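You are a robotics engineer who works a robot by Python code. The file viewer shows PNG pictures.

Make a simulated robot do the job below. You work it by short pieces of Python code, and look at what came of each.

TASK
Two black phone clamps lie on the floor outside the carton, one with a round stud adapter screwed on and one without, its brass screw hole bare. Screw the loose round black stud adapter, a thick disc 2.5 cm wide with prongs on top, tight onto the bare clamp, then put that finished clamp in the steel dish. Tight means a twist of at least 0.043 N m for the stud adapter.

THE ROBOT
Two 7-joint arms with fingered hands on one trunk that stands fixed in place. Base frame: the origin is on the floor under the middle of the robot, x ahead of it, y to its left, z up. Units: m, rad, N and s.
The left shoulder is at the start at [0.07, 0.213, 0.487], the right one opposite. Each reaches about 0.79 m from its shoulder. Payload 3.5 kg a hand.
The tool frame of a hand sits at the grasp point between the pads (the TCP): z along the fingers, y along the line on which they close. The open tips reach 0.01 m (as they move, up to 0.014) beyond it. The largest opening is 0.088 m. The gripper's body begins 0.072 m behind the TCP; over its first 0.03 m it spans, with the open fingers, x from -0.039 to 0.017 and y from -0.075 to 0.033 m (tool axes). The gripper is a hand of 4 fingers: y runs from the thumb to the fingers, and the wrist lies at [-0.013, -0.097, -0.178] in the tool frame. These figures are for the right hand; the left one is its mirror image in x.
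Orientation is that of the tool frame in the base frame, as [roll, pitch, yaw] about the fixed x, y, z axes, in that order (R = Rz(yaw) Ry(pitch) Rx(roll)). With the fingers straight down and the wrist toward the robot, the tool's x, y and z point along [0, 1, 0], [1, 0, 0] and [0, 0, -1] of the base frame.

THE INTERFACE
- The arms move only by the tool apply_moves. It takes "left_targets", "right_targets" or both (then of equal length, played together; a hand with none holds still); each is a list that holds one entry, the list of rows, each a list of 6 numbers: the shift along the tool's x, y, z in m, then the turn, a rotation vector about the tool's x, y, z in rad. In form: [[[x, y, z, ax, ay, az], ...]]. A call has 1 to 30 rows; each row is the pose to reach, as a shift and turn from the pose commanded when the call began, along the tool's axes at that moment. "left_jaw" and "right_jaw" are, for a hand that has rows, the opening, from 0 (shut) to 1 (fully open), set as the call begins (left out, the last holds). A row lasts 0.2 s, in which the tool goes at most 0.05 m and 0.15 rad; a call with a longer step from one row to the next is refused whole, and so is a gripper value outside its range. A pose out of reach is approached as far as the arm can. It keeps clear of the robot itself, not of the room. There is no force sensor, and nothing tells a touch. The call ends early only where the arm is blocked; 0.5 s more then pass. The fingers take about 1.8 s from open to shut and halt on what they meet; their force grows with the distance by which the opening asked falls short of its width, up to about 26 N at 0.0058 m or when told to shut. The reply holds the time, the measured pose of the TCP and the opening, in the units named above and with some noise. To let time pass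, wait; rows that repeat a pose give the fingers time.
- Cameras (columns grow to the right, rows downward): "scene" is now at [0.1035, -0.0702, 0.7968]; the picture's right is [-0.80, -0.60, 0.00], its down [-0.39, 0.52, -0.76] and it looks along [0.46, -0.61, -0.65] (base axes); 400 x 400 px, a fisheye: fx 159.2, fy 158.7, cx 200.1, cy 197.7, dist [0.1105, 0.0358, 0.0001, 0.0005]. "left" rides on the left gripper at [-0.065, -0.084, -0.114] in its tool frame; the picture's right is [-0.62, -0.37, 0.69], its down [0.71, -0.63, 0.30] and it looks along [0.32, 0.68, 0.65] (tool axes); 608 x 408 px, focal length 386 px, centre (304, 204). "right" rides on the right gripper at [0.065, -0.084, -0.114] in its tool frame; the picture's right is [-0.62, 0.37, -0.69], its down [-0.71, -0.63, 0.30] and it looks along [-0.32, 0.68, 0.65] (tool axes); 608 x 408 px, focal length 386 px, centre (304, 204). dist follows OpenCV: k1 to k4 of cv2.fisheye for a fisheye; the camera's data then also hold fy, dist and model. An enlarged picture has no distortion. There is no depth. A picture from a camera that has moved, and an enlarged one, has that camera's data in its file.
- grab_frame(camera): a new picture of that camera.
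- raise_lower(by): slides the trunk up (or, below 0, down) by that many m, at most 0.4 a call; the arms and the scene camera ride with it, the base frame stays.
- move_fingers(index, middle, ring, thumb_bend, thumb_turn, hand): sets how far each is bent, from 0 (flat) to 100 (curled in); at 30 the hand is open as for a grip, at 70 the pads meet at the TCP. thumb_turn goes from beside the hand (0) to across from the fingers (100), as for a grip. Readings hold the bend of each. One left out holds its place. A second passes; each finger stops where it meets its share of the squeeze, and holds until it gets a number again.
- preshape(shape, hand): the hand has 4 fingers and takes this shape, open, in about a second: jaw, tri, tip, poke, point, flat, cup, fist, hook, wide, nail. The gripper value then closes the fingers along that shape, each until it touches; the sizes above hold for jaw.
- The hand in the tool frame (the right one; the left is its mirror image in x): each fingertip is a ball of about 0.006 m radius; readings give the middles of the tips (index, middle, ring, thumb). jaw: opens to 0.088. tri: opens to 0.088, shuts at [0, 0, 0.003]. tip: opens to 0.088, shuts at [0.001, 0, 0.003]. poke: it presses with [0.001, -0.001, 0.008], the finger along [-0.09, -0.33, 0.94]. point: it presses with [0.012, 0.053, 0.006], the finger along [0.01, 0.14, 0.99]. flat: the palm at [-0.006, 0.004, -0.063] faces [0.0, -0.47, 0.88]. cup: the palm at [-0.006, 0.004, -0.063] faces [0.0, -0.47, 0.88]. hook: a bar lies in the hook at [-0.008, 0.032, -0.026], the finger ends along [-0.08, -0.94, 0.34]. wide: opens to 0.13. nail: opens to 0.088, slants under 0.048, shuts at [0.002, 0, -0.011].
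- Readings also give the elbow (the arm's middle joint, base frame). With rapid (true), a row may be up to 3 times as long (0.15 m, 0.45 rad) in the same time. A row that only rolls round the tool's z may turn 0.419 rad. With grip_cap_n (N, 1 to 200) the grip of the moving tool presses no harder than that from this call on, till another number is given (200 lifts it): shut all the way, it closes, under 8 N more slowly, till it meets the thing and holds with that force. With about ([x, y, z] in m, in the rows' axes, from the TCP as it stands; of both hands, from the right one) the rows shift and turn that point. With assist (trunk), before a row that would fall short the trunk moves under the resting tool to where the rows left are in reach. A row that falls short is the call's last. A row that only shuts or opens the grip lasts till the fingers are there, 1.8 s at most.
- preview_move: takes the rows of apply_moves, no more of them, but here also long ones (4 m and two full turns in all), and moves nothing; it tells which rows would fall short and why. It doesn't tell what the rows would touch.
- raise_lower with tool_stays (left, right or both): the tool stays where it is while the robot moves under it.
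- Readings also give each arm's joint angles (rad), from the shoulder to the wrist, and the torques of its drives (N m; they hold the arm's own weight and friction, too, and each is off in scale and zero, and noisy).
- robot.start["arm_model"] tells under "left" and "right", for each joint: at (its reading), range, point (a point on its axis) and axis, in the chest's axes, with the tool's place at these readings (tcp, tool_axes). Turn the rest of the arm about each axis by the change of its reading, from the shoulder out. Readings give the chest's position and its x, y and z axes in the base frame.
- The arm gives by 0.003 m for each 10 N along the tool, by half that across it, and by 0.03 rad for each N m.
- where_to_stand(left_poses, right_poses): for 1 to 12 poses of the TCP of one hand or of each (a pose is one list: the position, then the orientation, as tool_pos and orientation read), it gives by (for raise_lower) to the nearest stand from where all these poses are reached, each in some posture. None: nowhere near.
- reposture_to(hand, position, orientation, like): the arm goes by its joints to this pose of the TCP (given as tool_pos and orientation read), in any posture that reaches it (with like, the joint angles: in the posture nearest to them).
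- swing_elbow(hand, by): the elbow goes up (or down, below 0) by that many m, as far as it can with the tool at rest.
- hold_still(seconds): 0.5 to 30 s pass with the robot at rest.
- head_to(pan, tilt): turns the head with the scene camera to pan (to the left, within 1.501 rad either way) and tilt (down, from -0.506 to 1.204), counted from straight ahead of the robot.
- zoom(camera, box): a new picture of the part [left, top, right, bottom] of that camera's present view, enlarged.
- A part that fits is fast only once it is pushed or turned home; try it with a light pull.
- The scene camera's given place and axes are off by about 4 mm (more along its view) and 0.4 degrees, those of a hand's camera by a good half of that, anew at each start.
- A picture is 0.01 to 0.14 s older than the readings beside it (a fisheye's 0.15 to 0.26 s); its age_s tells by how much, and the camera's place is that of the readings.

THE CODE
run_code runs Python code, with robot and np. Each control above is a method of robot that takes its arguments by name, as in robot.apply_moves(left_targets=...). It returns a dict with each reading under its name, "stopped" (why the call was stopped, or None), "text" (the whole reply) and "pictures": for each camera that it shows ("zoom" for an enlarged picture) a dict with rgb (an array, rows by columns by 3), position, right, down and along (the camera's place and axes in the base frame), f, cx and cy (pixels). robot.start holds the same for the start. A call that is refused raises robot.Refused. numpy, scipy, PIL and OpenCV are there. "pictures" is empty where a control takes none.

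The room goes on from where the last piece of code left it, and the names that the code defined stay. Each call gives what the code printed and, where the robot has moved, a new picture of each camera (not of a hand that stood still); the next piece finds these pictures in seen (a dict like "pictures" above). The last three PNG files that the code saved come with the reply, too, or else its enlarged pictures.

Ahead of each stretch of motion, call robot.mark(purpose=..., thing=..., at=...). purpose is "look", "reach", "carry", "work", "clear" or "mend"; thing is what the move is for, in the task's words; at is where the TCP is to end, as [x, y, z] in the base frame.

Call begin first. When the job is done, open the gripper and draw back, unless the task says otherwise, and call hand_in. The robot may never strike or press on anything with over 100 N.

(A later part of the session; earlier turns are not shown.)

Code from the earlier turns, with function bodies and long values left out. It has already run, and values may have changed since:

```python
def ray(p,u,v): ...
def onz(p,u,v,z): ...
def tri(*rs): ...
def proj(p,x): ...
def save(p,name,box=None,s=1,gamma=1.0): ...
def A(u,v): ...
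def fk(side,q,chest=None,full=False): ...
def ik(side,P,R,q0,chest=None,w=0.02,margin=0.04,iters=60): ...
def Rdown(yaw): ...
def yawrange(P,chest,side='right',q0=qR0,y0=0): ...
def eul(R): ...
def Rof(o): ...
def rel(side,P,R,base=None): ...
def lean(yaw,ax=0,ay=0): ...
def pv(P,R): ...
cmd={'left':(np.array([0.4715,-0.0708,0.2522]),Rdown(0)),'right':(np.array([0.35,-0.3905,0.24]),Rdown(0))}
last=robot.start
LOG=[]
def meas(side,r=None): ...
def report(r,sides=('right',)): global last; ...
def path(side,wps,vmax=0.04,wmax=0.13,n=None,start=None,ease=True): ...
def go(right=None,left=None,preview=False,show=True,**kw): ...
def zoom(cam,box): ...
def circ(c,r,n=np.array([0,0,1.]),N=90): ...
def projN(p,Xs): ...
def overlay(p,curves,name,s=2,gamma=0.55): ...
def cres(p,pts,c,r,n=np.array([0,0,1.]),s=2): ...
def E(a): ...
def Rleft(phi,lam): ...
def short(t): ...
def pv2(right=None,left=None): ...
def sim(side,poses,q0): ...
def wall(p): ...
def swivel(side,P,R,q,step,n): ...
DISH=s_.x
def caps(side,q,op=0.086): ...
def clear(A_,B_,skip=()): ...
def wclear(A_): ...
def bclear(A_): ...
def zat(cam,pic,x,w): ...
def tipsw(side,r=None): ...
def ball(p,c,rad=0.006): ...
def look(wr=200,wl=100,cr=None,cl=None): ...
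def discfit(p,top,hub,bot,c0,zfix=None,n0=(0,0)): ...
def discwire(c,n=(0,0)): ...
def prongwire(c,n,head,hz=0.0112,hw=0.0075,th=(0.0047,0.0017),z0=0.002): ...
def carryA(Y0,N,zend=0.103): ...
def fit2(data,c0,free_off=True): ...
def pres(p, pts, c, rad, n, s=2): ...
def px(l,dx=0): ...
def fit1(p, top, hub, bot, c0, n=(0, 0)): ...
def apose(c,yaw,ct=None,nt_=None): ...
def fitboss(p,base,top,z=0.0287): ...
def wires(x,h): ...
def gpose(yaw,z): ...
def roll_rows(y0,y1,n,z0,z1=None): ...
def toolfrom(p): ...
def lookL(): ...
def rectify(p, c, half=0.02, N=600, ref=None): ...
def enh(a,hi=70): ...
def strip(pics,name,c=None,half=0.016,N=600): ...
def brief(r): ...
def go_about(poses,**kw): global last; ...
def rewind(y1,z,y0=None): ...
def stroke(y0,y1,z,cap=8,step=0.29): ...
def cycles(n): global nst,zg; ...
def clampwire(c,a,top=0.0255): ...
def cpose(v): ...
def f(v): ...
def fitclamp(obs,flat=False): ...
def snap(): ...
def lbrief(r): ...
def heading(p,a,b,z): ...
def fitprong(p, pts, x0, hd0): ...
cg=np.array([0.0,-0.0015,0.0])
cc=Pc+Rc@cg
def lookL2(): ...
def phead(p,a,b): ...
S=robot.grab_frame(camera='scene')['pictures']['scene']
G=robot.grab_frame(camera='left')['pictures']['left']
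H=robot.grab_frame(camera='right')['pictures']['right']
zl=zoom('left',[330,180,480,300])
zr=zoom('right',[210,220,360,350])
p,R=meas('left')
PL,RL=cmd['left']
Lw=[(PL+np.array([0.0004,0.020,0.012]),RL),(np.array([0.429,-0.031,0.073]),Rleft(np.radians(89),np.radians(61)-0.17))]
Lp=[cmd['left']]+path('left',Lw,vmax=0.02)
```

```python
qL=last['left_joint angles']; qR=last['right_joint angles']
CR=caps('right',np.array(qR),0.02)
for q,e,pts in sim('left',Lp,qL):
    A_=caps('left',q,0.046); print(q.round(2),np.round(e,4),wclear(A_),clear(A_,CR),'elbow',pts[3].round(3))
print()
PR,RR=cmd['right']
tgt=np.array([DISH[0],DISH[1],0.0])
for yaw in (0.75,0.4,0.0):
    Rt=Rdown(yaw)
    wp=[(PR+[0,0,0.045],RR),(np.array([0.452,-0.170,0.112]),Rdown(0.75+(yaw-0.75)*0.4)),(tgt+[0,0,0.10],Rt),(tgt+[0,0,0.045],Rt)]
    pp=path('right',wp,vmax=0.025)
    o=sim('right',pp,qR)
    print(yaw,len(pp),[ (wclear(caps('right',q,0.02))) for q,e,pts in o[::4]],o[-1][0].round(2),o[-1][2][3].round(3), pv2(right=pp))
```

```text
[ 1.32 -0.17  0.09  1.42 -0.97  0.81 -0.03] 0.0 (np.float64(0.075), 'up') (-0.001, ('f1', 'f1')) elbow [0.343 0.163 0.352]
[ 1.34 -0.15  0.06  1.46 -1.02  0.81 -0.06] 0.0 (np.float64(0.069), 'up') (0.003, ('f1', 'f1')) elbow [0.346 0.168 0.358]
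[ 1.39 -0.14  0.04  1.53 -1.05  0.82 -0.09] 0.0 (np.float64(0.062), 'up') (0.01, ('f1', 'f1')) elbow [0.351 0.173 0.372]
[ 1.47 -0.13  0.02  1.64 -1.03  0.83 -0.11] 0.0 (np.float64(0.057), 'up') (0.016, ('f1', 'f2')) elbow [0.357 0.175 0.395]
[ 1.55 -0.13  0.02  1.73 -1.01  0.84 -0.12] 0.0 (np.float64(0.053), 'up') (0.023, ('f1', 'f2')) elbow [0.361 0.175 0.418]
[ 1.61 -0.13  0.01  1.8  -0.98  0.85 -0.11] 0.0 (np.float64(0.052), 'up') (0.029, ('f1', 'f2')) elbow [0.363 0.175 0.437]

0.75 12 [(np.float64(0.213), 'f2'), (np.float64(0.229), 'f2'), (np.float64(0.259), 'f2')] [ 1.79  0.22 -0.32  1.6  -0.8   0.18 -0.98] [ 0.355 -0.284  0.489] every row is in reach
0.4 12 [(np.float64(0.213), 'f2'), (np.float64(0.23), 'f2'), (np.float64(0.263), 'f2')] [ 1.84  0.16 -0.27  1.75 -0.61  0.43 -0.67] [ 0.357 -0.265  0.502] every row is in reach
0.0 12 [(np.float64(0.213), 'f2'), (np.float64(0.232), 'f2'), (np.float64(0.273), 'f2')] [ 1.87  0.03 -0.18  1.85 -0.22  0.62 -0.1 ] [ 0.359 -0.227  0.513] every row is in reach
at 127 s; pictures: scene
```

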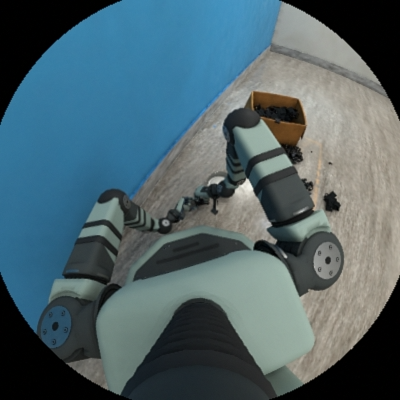

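```python
robot.mark(purpose='clear',thing='finished phone clamp',at=[0.429,-0.031,0.073])
r=go(left=Lp,left_jaw=0.52)
print('right',r['right_tool_pos'],r['right_opening'],r['right_fingertips'],r['right_joint torques'],'elbowL',r['left_elbow'])
G=robot.grab_frame(camera='left')['pictures']['left']; H=robot.grab_frame(camera='right')['pictures']['right']
zl=zat('left',G,np.array([0.428,-0.122,0.03]),180); zr=zoom('right',[180,200,400,400])
save(zl,'zl.png',None,2,0.55); save(zr,'zr.png',None,2,0.55)
```

```text
t 130.4 stopped None chest [0.0005, 0.0004, 0.4529]
left pos [ 0.4288 -0.0312  0.0725] err mm [-0.2 -0.2 -0.5] rot err [-0.0014 -0.001   0.0029] open 0.0459 bend [49.0, 93.0, 95.0, 49.0, 100.0]
  tips [[-0.0001, 0.0288, 0.0043], [0.0074, -0.0031, -0.0403], [0.0213, -0.0057, -0.0462], [-0.0002, -0.0302, 0.0024]] 
  q [1.609, -0.126, 0.009, 1.805, -0.993, 0.853, -0.133] tau [12.73, -0.66, 1.22, 0.14, -0.97, 0.27, -0.07]
right [0.4295, -0.121, 0.043] 0.0129 [[0.007, 0.0086, 0.0023], [-0.0069, 0.0111, 0.003], [-0.0219, -0.0041, -0.0549], [-0.0015, -0.0122, 0.001]] [9.98, 0.05, -0.04, -0.51, 0.13, -0.13, -0.07] elbowL [0.3614, 0.1758, 0.4345]
at 130 s; pictures: scene, right, left, zl.png, zr.png
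```

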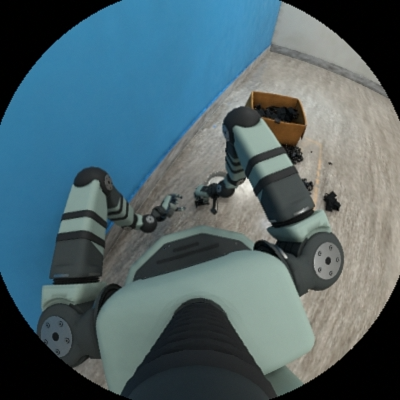

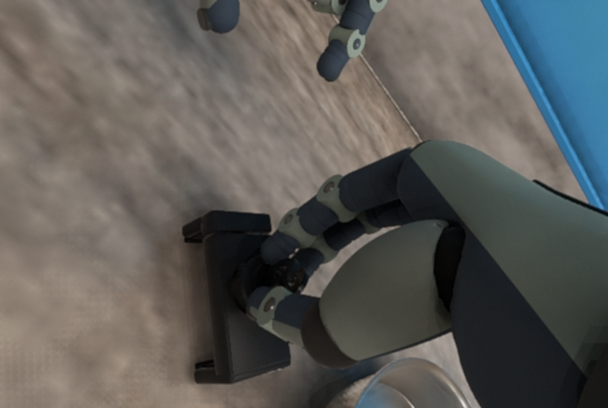

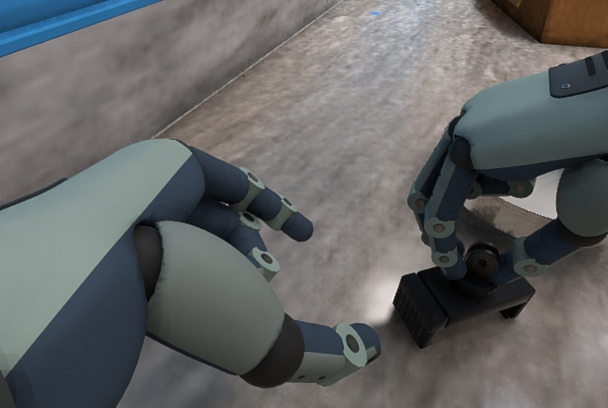

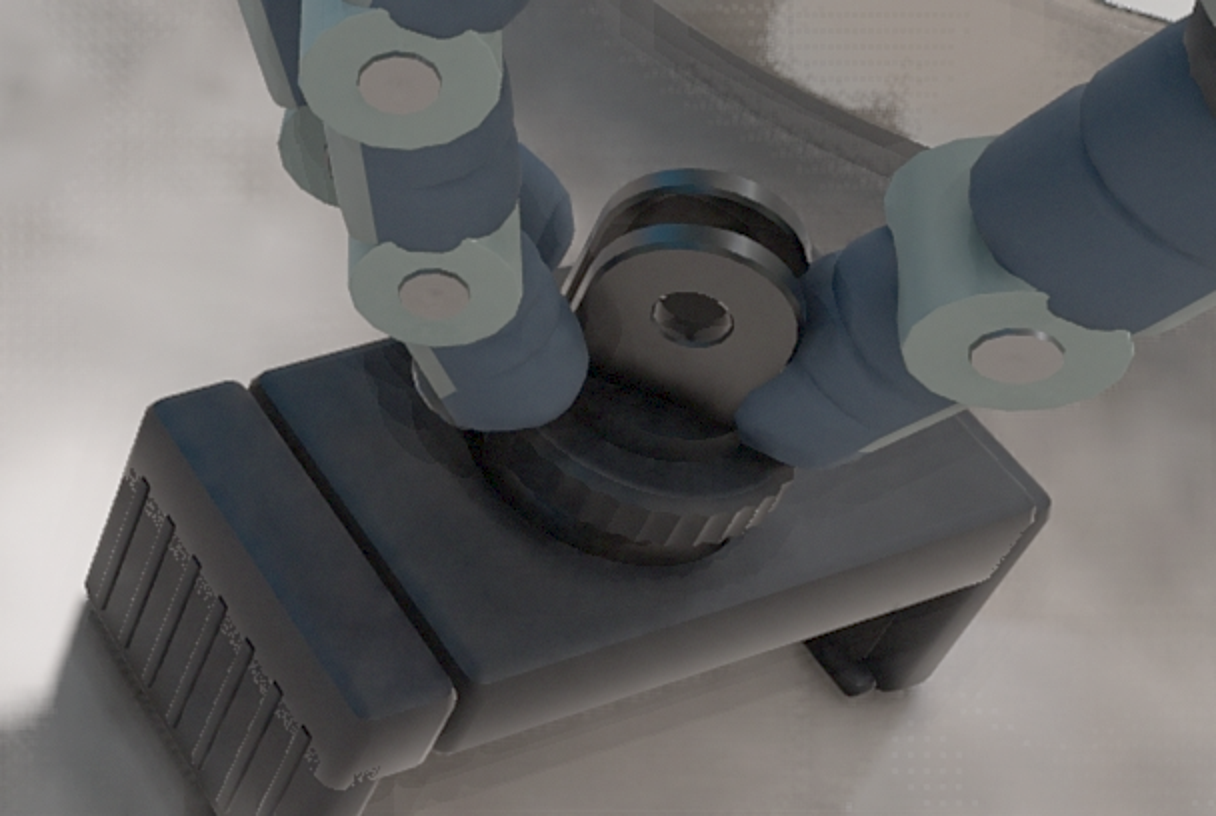

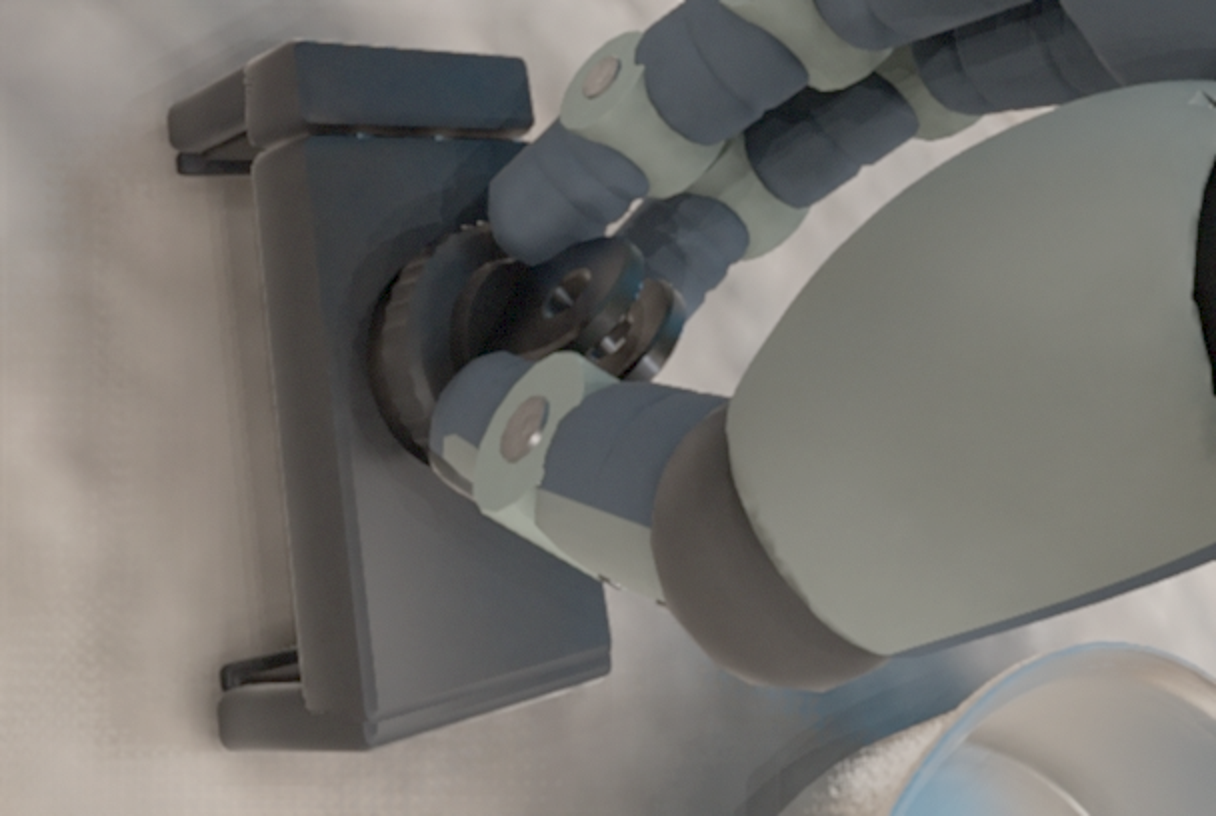

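```python
def byt(t): return min(LOG,key=lambda r:abs(r['clock']-t))
ax0=np.array([0.4283,-0.1216,0.03])
def wrench(side,a,b):
    ra,rb=byt(a),byt(b)
    q=np.array(rb[side+'_joint angles']); P,R,pts,ax=fk(side,q,np.array(rb['chest position']),True)
    J=np.array([np.r_[np.cross(ax[i],ax0-pts[i]),ax[i]] for i in range(7)])
    d=np.array(rb[side+'_joint torques'])-np.array(ra[side+'_joint torques'])
    sg=np.array([0.3,0.3,0.25,0.2,0.08,0.08,0.03])
    pr=np.array([5,5,5,0.1,0.1,0.3])
    A=J/sg[:,None]; C=np.linalg.inv(A.T@A+np.diag(1/pr**2)); w=C@A.T@(-d/sg)
    print(a,b,'wrench on hand about adapter axis',w.round(3),'sd',np.sqrt(np.diag(C)).round(3))
for a,b in ((107.2,109.4),(120.2,121.3),(120.2,122.6),(124.9,127.2),(118.7,127.2),(124.9,122.6)): wrench('left',a,b)
```

```text
107.2 109.4 wrench on hand about adapter axis [ 1.414  0.443  0.676  0.015 -0.012  0.023] sd [0.594 0.75  0.61  0.089 0.066 0.127]
120.2 121.3 wrench on hand about adapter axis [ 0.905  0.5    0.648 -0.018  0.003 -0.057] sd [0.594 0.75  0.609 0.089 0.066 0.127]
120.2 122.6 wrench on hand about adapter axis [ 1.606 -0.891  0.502 -0.011  0.002 -0.011] sd [0.594 0.75  0.609 0.089 0.066 0.127]
124.9 127.2 wrench on hand about adapter axis [ 2.301 -1.555  0.335 -0.004 -0.046 -0.148] sd [0.594 0.75  0.61  0.089 0.066 0.127]
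118.7 127.2 wrench on hand about adapter axis [ 2.762e+00 -1.100e+00  3.220e-01  1.200e-02  1.000e-03 -2.200e-01] sd [0.594 0.75  0.61  0.089 0.066 0.127]
124.9 122.6 wrench on hand about adapter axis [ 1.262 -2.047  0.191 -0.034 -0.051  0.005] sd [0.594 0.75  0.609 0.089 0.066 0.127]
at 130 s; pictures: none, as the robot has not moved
```

```python
PR,RR=cmd['right']
robot.mark(purpose='carry',thing='finished phone clamp',at=[float(DISH[0]),float(DISH[1]),0.046])
up=[(PR+np.array([0,0,dz]),RR) for dz in (0.004,0.010,0.018,0.026)]
r=go(right=up)
G=robot.grab_frame(camera='left')['pictures']['left']; H=robot.grab_frame(camera='right')['pictures']['right']
zl=zat('left',G,np.array([0.428,-0.122,0.045]),220); zr=zoom('right',[180,200,400,400])
save(zl,'zl.png',None,2,0.55); save(zr,'zr.png',None,2,0.55)
```

```text
t 131.6 stopped None chest [0.0008, 0.0003, 0.4529]
right pos [ 0.4284 -0.1217  0.0657] err mm [-0.3 -0.6  0.7] rot err [-0.0046  0.0006  0.0012] open 0.0121 bend [69.0, 65.0, 100.0, 62.0, 100.0]
  tips [[0.0072, 0.0086, 0.0033], [-0.0069, 0.0111, 0.003], [-0.0219, -0.0041, -0.0549], [0.0001, -0.012, 0.0007]] 
  q [1.927, -0.077, -0.147, 2.0, -0.649, 0.524, -0.892] tau [13.23, 0.36, 0.09, -1.25, -0.9, 0.32, 0.02]
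at 132 s; pictures: scene, right, zl.png, zr.png
```

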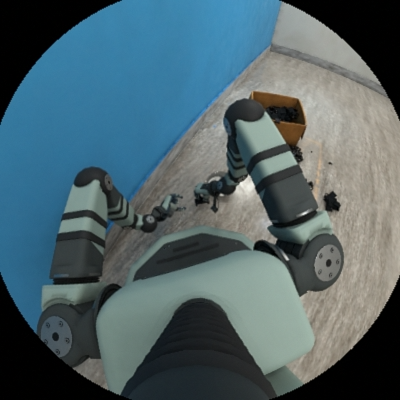

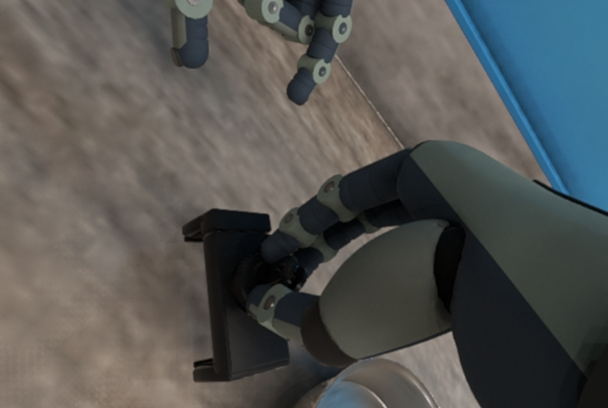

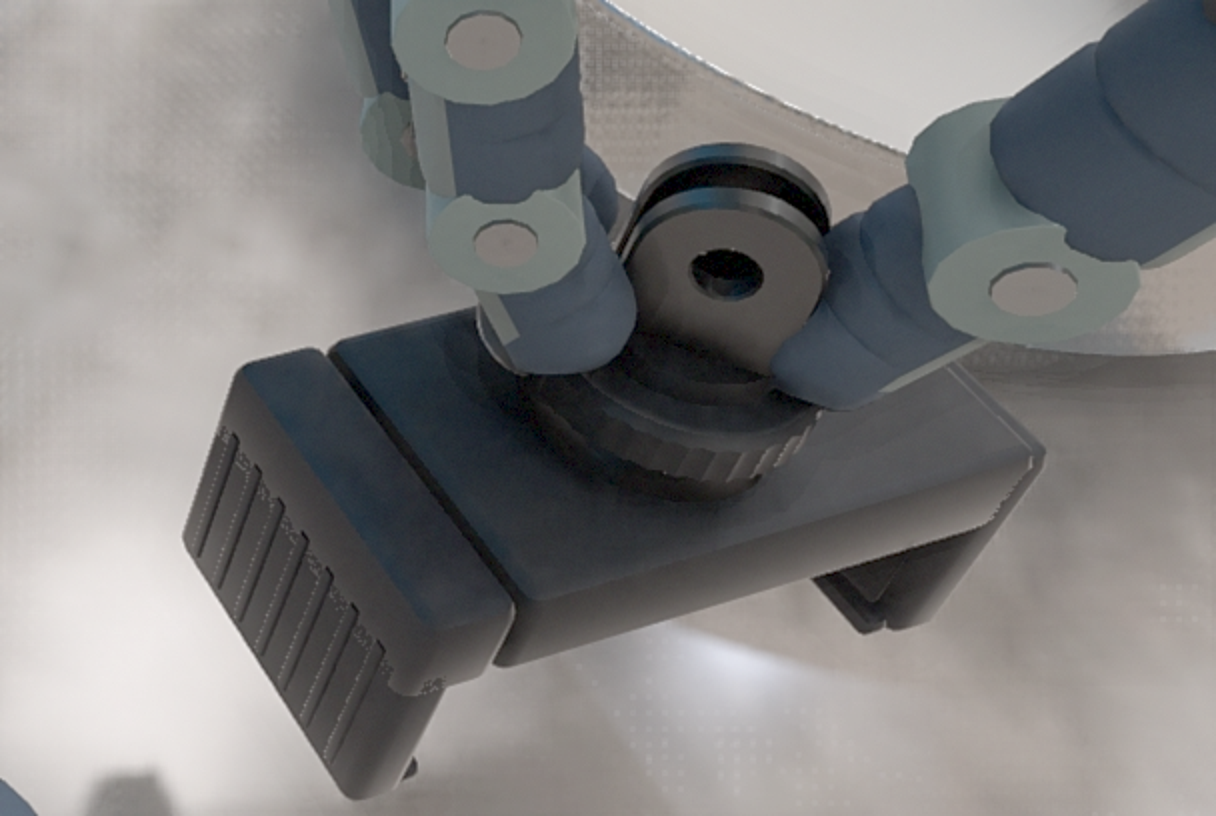

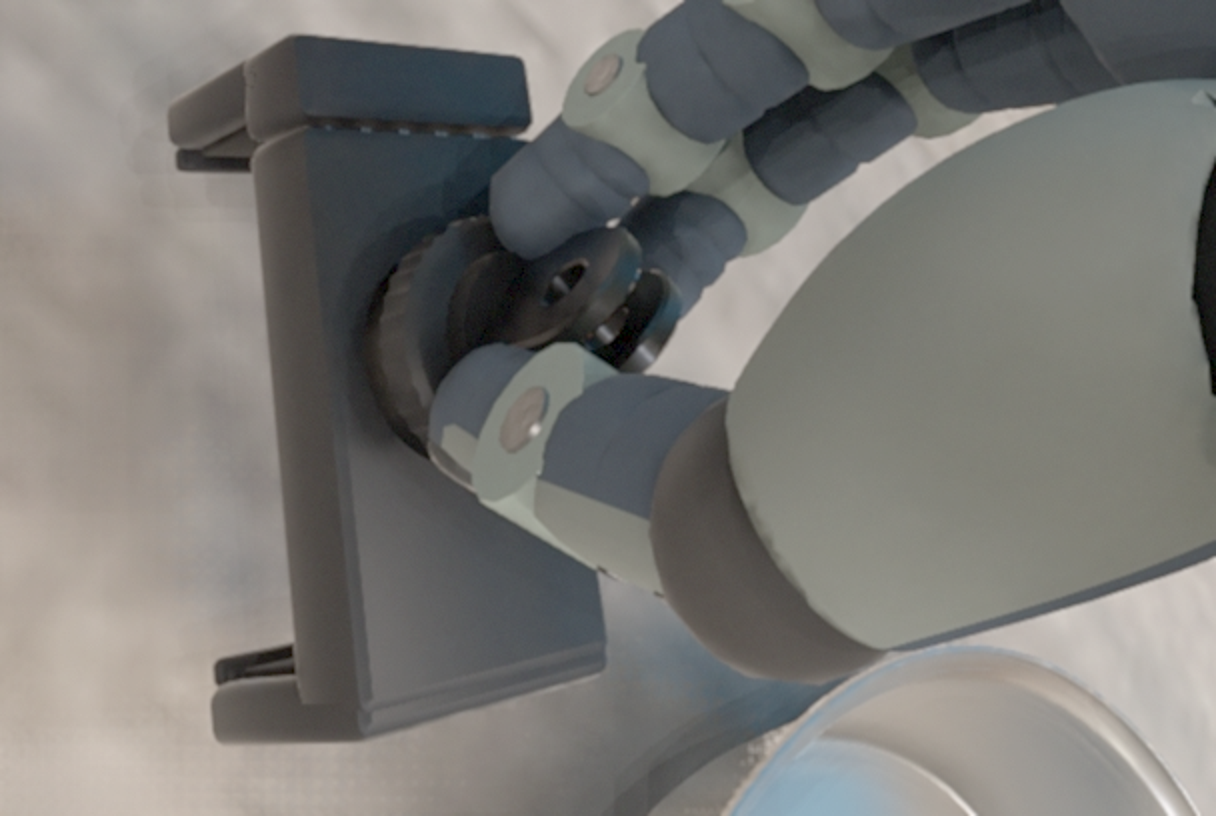

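```python
PR,RR=cmd['right']
tx,ty=DISH[0]+0.001,DISH[1]+0.001
wp=[(np.array([0.432,-0.129,0.098]),RR),(np.array([0.457,-0.180,0.116]),RR),(np.array([tx-0.003,ty+0.006,0.100]),RR),(np.array([tx,ty,0.060]),RR)]
pp=path('right',wp,vmax=0.022)
for P_,_ in pp: print(P_.round(3),'edge to dish centre',round(np.hypot(P_[0]-DISH[0],P_[1]-DISH[1]),3),'bottom',round(P_[2]-0.0435,3))
print(pv2(right=pp))
ok=all((P_[2]-0.0435>0.056) or (np.hypot(P_[0]-DISH[0],P_[1]-DISH[1])>0.075+0.045) or (np.hypot(P_[0]-DISH[0],P_[1]-DISH[1])<0.02) for P_,_ in pp)
print(ok)
if ok:
    r=go(right=pp)
    G=robot.grab_frame(camera='left')['pictures']['left']; H=robot.grab_frame(camera='right')['pictures']['right']
    zl=zat('left',G,np.array([tx,ty,0.04]),260)
    save(zl,'zl.png',None,2,0.7); save(H,'r.png',None,2,0.7)
```

```text
[ 0.429 -0.123  0.081] edge to dish centre 0.14 bottom 0.037
[ 0.431 -0.128  0.096] edge to dish centre 0.134 bottom 0.052
[ 0.436 -0.137  0.105] edge to dish centre 0.124 bottom 0.061
[ 0.445 -0.156  0.112] edge to dish centre 0.103 bottom 0.069
[ 0.456 -0.178  0.116] edge to dish centre 0.078 bottom 0.072
[ 0.467 -0.2    0.114] edge to dish centre 0.054 bottom 0.071
[ 0.479 -0.223  0.11 ] edge to dish centre 0.028 bottom 0.066
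[ 0.487 -0.238  0.103] edge to dish centre 0.011 bottom 0.06
[ 0.49  -0.244  0.094] edge to dish centre 0.005 bottom 0.05
[ 0.491 -0.247  0.077] edge to dish centre 0.002 bottom 0.033
[ 0.491 -0.247  0.06 ] edge to dish centre 0.001 bottom 0.017
every row is in reach
True
t 134.2 stopped None chest [0.0009, -0.0016, 0.4542]
right pos [ 0.4926 -0.2484  0.0599] err mm [ 1.2 -1.  -0.1] rot err [-0.0025 -0.0002  0.0012] open 0.0121 bend [69.0, 65.0, 100.0, 62.0, 100.0]
  tips [[0.0072, 0.0086, 0.0033], [-0.0069, 0.0111, 0.003], [-0.0219, -0.0041, -0.0549], [0.0001, -0.012, 0.0007]] 
  q [1.841, 0.204, -0.33, 1.642, -0.801, 0.175, -0.979] tau [13.85, -0.28, -0.47, -2.07, -0.98, 0.47, -0.06]
at 134 s; pictures: scene, right, zl.png, r.png
```

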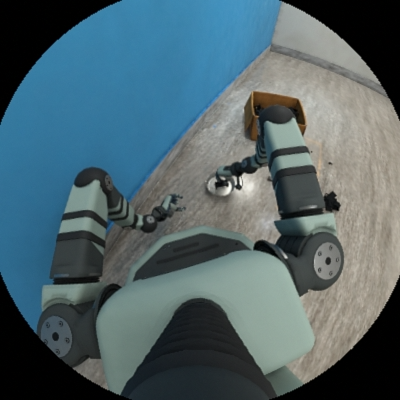

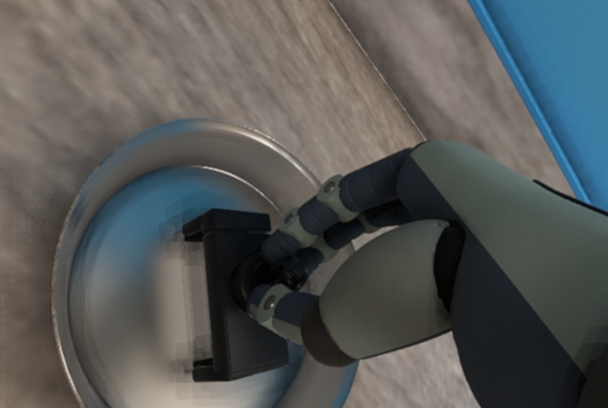

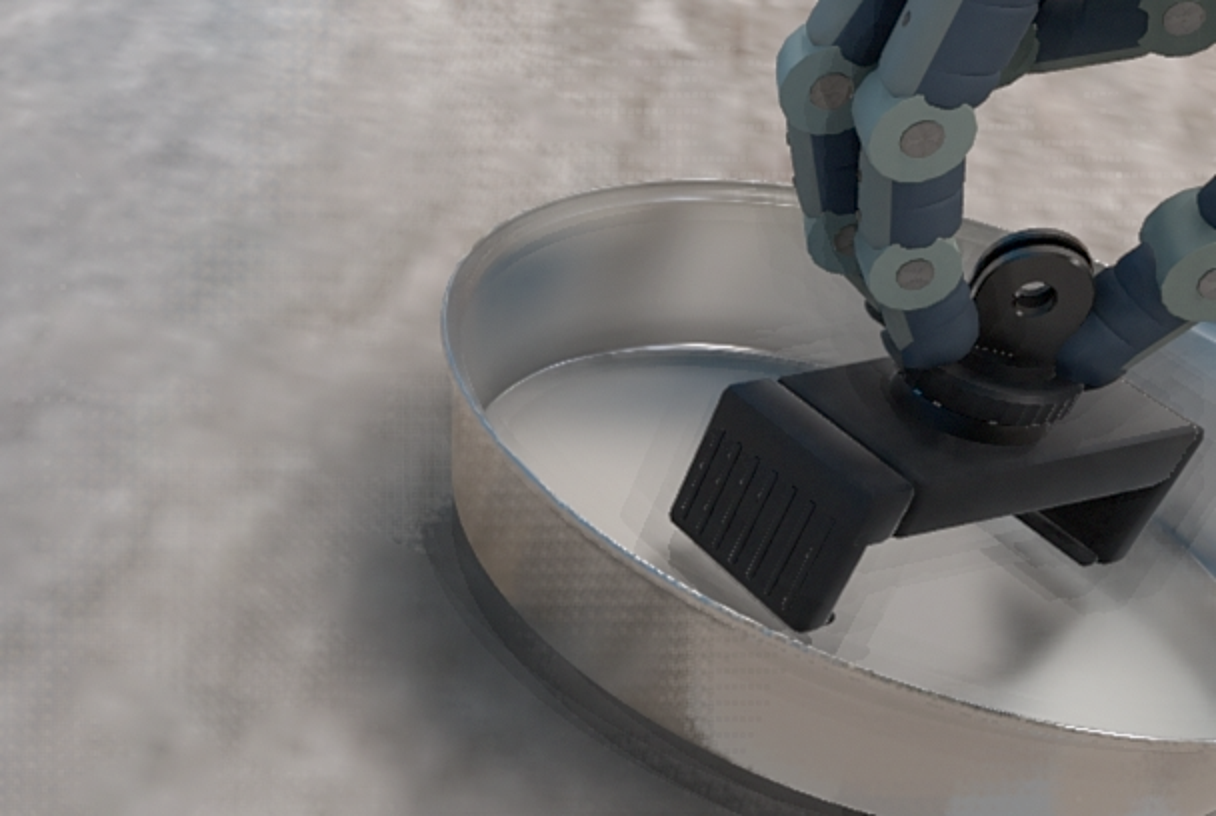

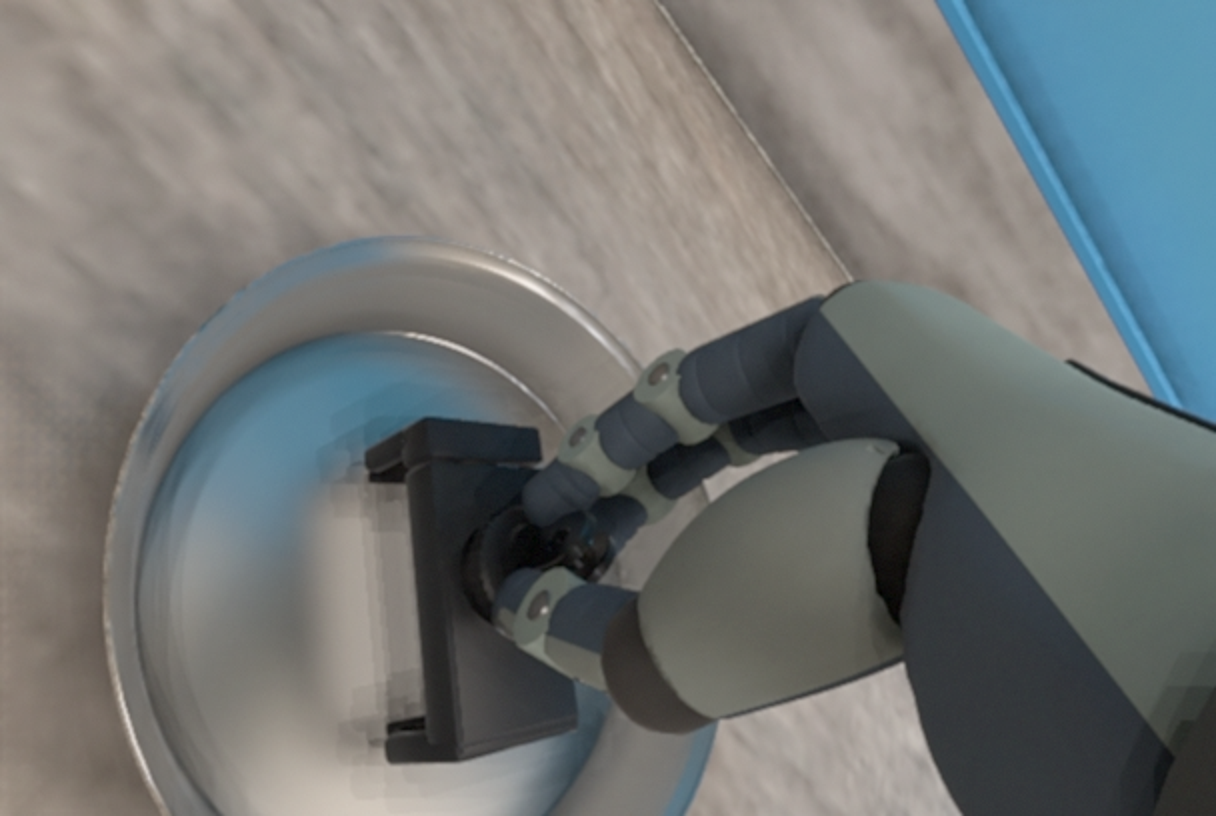

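```python
from scipy.optimize import least_squares
ptsR=np.array([(138,600),(165,470),(230,385),(330,337),(410,333),(480,360),(550,415),(163,730),(210,810)])/2
ptsL=np.array([(487,408),(540,370),(620,350),(700,345),(780,358)])/2
def res(x):
    o=[]
    for pic,P_ in ((H,ptsR),(zl,ptsL)):
        for uv in P_:
            d=np.array(pic['along'])+np.array(pic['right'])*(uv[0]-pic['cx'])/pic['f']+np.array(pic['down'])*(uv[1]-pic['cy'])/pic['f']
            c=np.array(pic['position']); X=c+d*(x[2]-c[2])/d[2]
            o.append(np.hypot(X[0]-x[0],X[1]-x[1])-x[3])
    return o
s_=least_squares(res,[0.49,-0.248,0.003,0.06]); print(s_.x.round(4),np.round(np.array(res(s_.x))*1000,1))
```

```text
[ 0.4939 -0.2455  0.0095  0.0638] [-0.5  0.1  0.1 -0.3  0.4 -0.2  0.5 -0.1  0.6 -0.5 -0.  -0.   0.8 -0.9]
at 134 s; pictures: none, as the robot has not moved
```

```python
PR,RR=cmd['right']
dn=[(np.array([PR[0],PR[1],z]),RR) for z in (0.055,0.051,0.049,0.0475)]
r=go(right=dn)
G=robot.grab_frame(camera='left')['pictures']['left']; H=robot.grab_frame(camera='right')['pictures']['right']
zl=zat('left',G,np.array([tx,ty,0.025]),200); zr=zoom('right',[140,190,380,400])
save(zl,'zl.png',None,2,0.7); save(zr,'zr.png',None,2,0.7)
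```

```text
t 135.3 stopped None chest [0.0014, 0.0001, 0.4547]
right pos [ 0.4932 -0.2466  0.0565] err mm [1.8 0.8 9. ] rot err [ 0.0031 -0.0034  0.0012] open 0.0125 bend [70.0, 67.0, 100.0, 62.0, 100.0]
  tips [[0.0066, 0.0077, 0.0018], [-0.0067, 0.0102, 0.0032], [-0.0219, -0.0041, -0.0549], [-0.0002, -0.0138, 0.0029]] 
  q [1.822, 0.209, -0.323, 1.623, -0.803, 0.176, -0.976] tau [7.96, -1.49, -0.41, -1.66, 1.48, 0.47, -0.29]
at 135 s; pictures: scene, right, zl.png, zr.png
```

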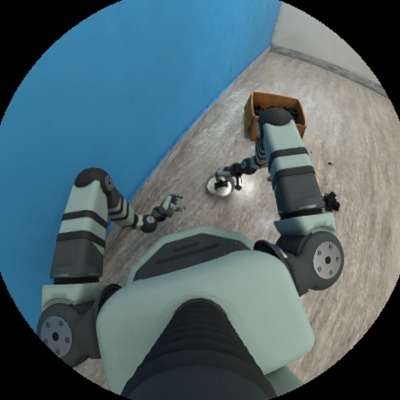

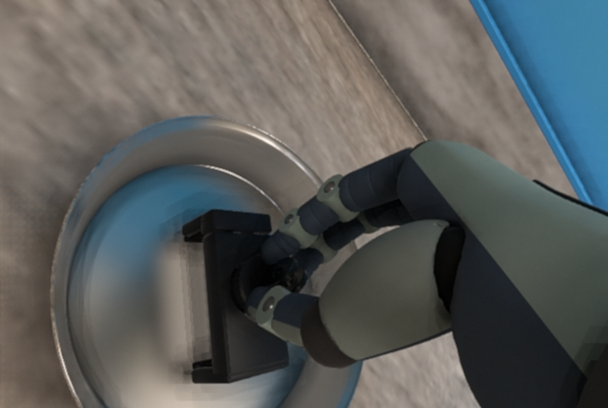

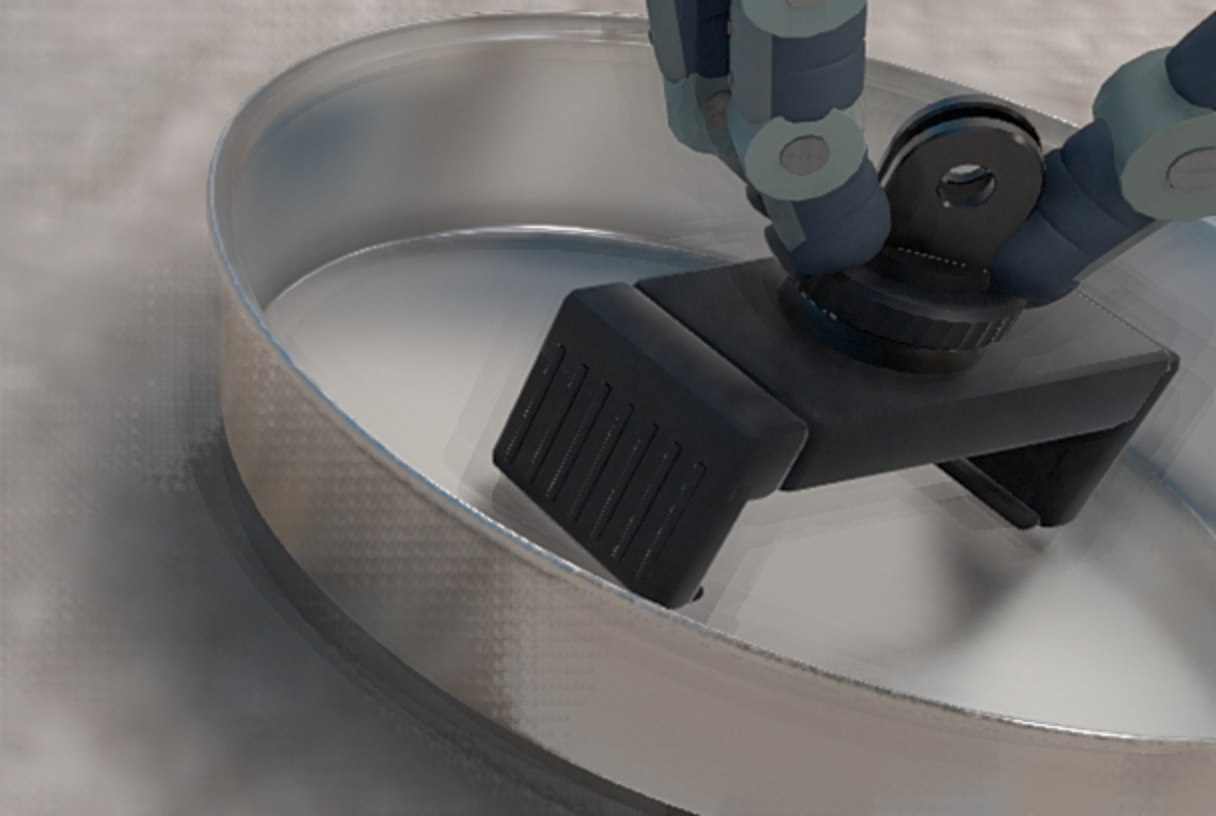

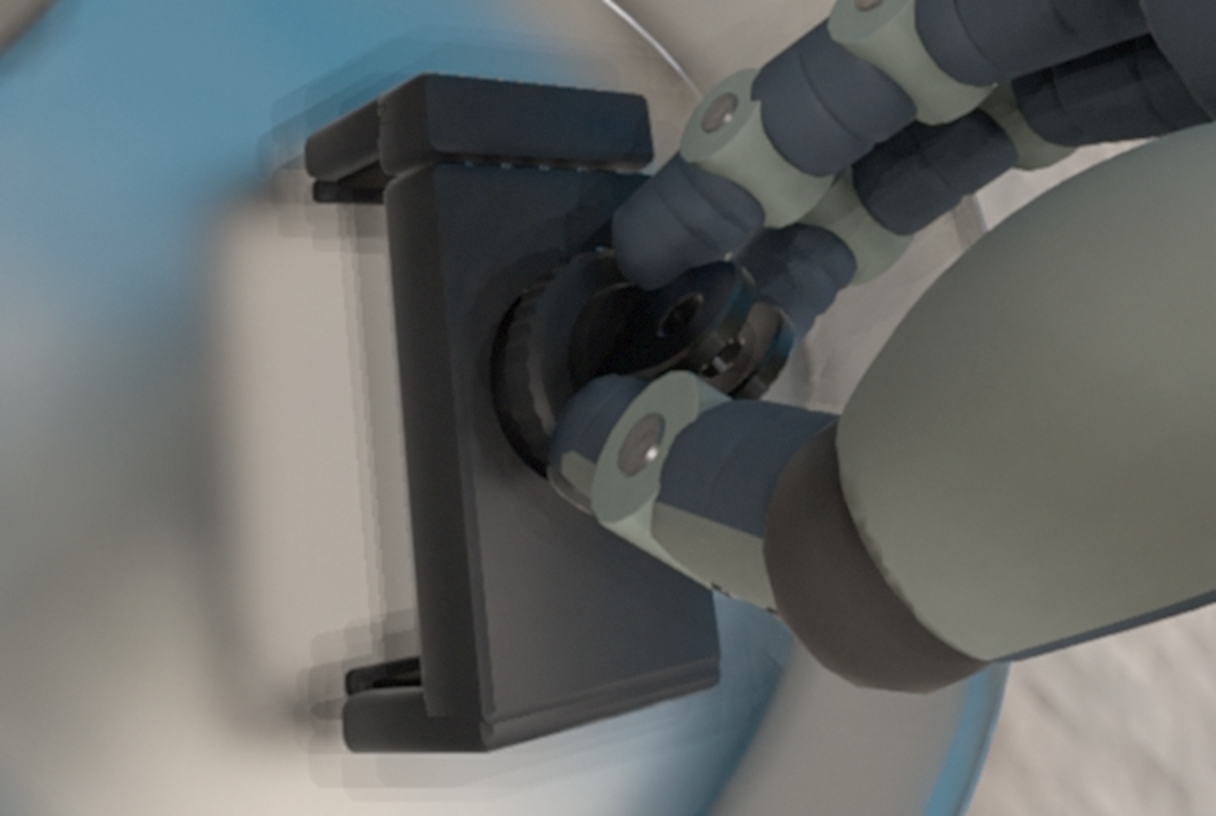

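```python
PR,RR=cmd['right']
r=go(right=[(np.array([PR[0],PR[1],0.0545]),RR),(np.array([PR[0],PR[1],0.057]),RR)])
PR,RR=cmd['right']
end=np.array([PR[0]-0.03,PR[1]-0.005,0.17])
wd=[cmd['right']]+path('right',[(PR+[0,0,0.04],RR),(end,RR)],vmax=0.03)
print(pv2(right=wd))
chest=np.array(last['chest position'])
CL=caps('left',np.array(last['left_joint angles']),0.046)
for q,e,pts in sim('right',wd,last['right_joint angles']):
    A_=caps('right',q,0.04); print(q.round(2),wclear(A_),clear(A_,CL))
```

```text
t 136.2 stopped None chest [0.0015, -0.0, 0.4542]
right pos [ 0.4912 -0.2477  0.0571] err mm [-0.2 -0.3  0.1] rot err [-0.0011 -0.0018  0.0012] open 0.0118 bend [69.0, 66.0, 100.0, 62.0, 100.0]
  tips [[0.0066, 0.0077, 0.0018], [-0.0065, 0.0111, 0.0026], [-0.0219, -0.0041, -0.0549], [0.0002, -0.0116, 0.0021]] 
  q [1.833, 0.208, -0.328, 1.635, -0.801, 0.176, -0.981] tau [13.29, -0.17, -0.49, -2.04, -0.73, 0.34, -0.06]
every row is in reach
[ 1.83  0.21 -0.32  1.63 -0.8   0.17 -0.98] (np.float64(0.258), 'f2') (0.169, ('f2', 'f1'))
[ 1.89  0.2  -0.34  1.68 -0.81  0.16 -0.98] (np.float64(0.258), 'f2') (0.172, ('f1', 'f1'))
[ 1.97  0.19 -0.37  1.74 -0.81  0.13 -0.97] (np.float64(0.258), 'f2') (0.176, ('f1', 'f1'))
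[ 2.06  0.17 -0.4   1.81 -0.83  0.11 -0.98] (np.float64(0.263), 'f2') (0.181, ('f1', 'f1'))
[ 2.14  0.16 -0.44  1.9  -0.85  0.09 -1.01] (np.float64(0.273), 'f2') (0.188, ('f1', 'f1'))
[ 2.21  0.16 -0.47  1.97 -0.86  0.08 -1.04] (np.float64(0.282), 'f2') (0.195, ('f1', 'f1'))
at 136 s; pictures: scene
```

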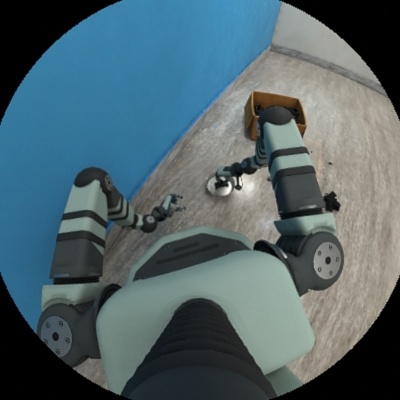

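```python
robot.mark(purpose='clear',thing='finished phone clamp',at=[float(v) for v in end])
r=go(right=wd,right_jaw=0.5)
G=robot.grab_frame(camera='left')['pictures']['left']; H=robot.grab_frame(camera='right')['pictures']['right']; S=robot.grab_frame(camera='scene')['pictures']['scene']
zl=zat('left',G,np.array([tx,ty,0.035]),150); zr=zat('right',H,np.array([tx,ty,0.03]),260)
zs=zoom('scene',[170,70,370,240])
save(zl,'zl.png',None,2,0.6); save(zr,'zr.png',None,2,0.7); save(zs,'zs.png',None,2,0.8)
```

```text
t 138.5 stopped None chest [0.0013, -0.0, 0.4543]
right pos [ 0.4605 -0.2526  0.1703] err mm [-0.9 -0.2  0.3] rot err [-0.0025 -0.0002  0.0012] open 0.0444 bend [50.0, 50.0, 95.0, 50.0, 100.0]
  tips [[0.0074, 0.0284, 0.0028], [-0.0073, 0.0273, 0.003], [-0.0206, -0.0063, -0.047], [0.0002, -0.0287, 0.0019]] 
  q [2.215, 0.157, -0.473, 1.981, -0.855, 0.079, -1.042] tau [12.95, -1.63, -0.68, -2.37, -1.02, 0.25, -0.06]
at 138 s; pictures: scene, right, zl.png, zr.png, zs.png
```

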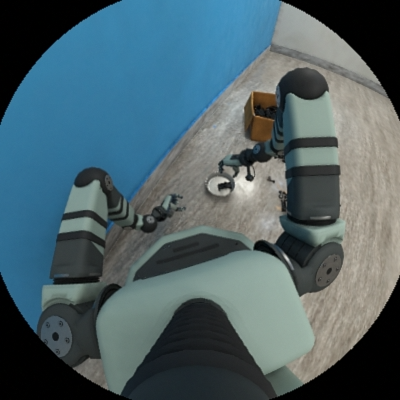

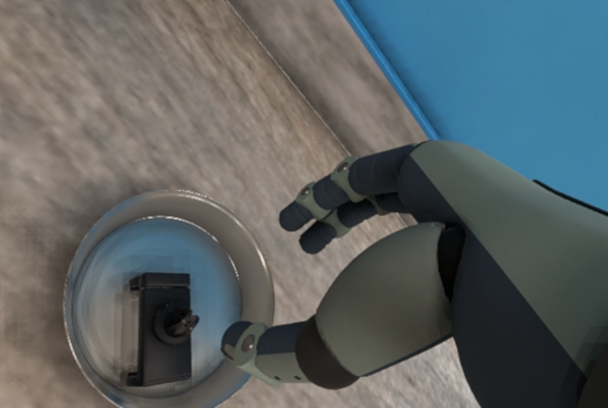

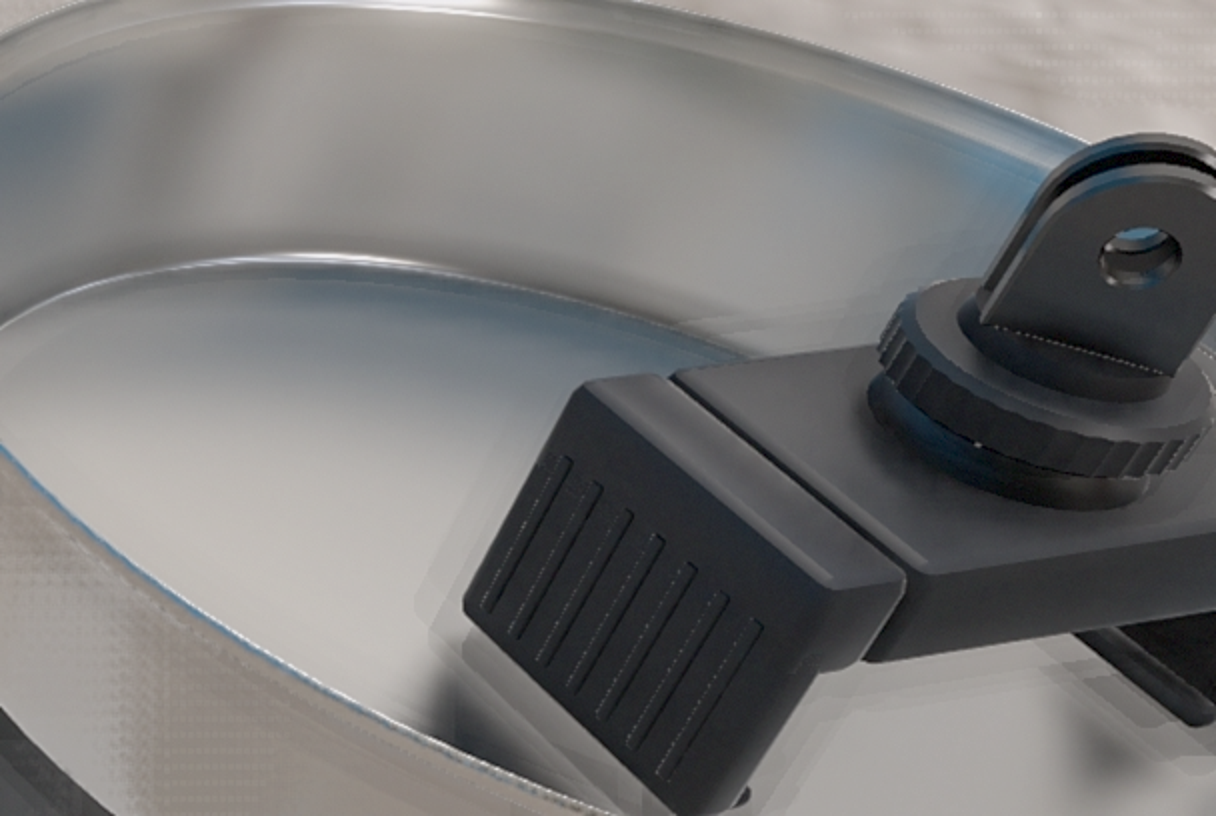

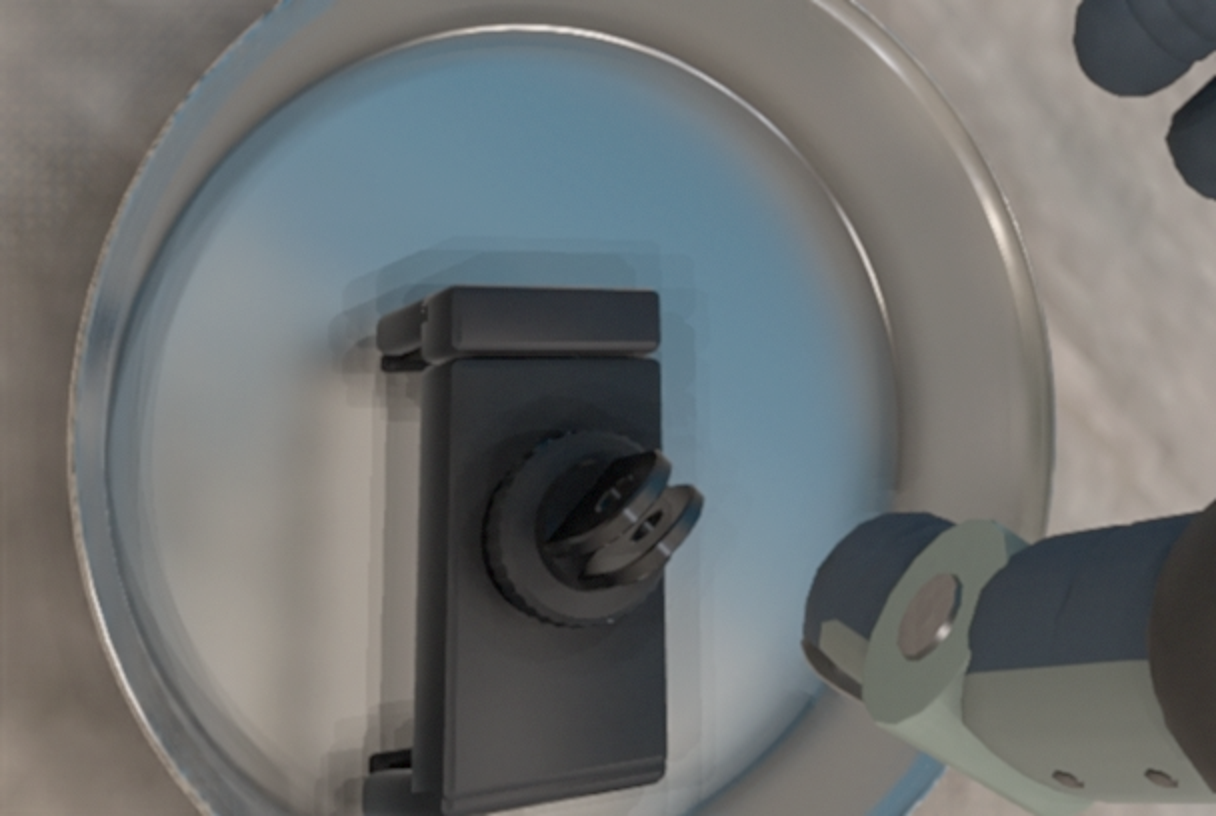

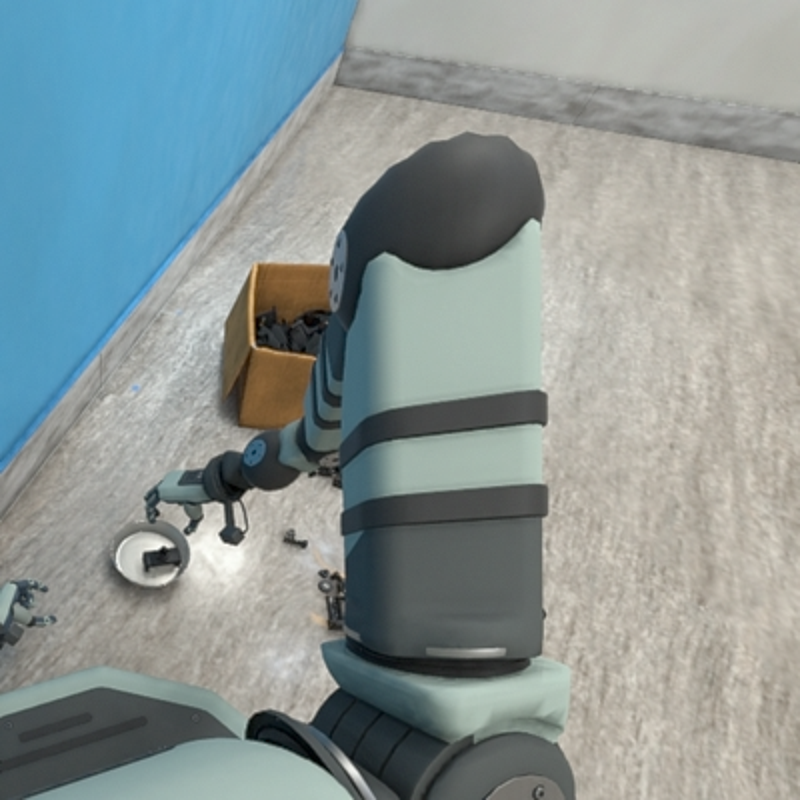

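```python
def hd(pic,a,b,z=0.04):
    o=[]
    for uv in (np.array(a)/2,np.array(b)/2):
        d=np.array(pic['along'])+np.array(pic['right'])*(uv[0]-pic['cx'])/pic['f']+np.array(pic['down'])*(uv[1]-pic['cy'])/pic['f']
        c=np.array(pic['position']); o.append(c+d*(z-c[2])/d[2])
    v=o[1]-o[0]; return np.arctan2(v[1],v[0])%np.pi
pe=hd(zl,(995,327),(1165,375),0.051); ce=hd(zl,(672,378),(915,573),0.04); le=hd(zl,(866,661),(1216,607),0.032)
print('prong edge',pe,'clamp cross edge',ce,'long edge',le,' prong normal - clamp heading',(pe+np.pi/2-le)%np.pi,(pe-ce)%np.pi)
```

```text
prong edge 0.6630489362763088 clamp cross edge 3.0197079059322496 long edge 1.4362624238531265  prong normal - clamp heading 0.7975828392180788 0.7849336839338523
at 138 s; pictures: none, as the robot has not moved
```

Request:
hand_in()

```text
Handed in.
```

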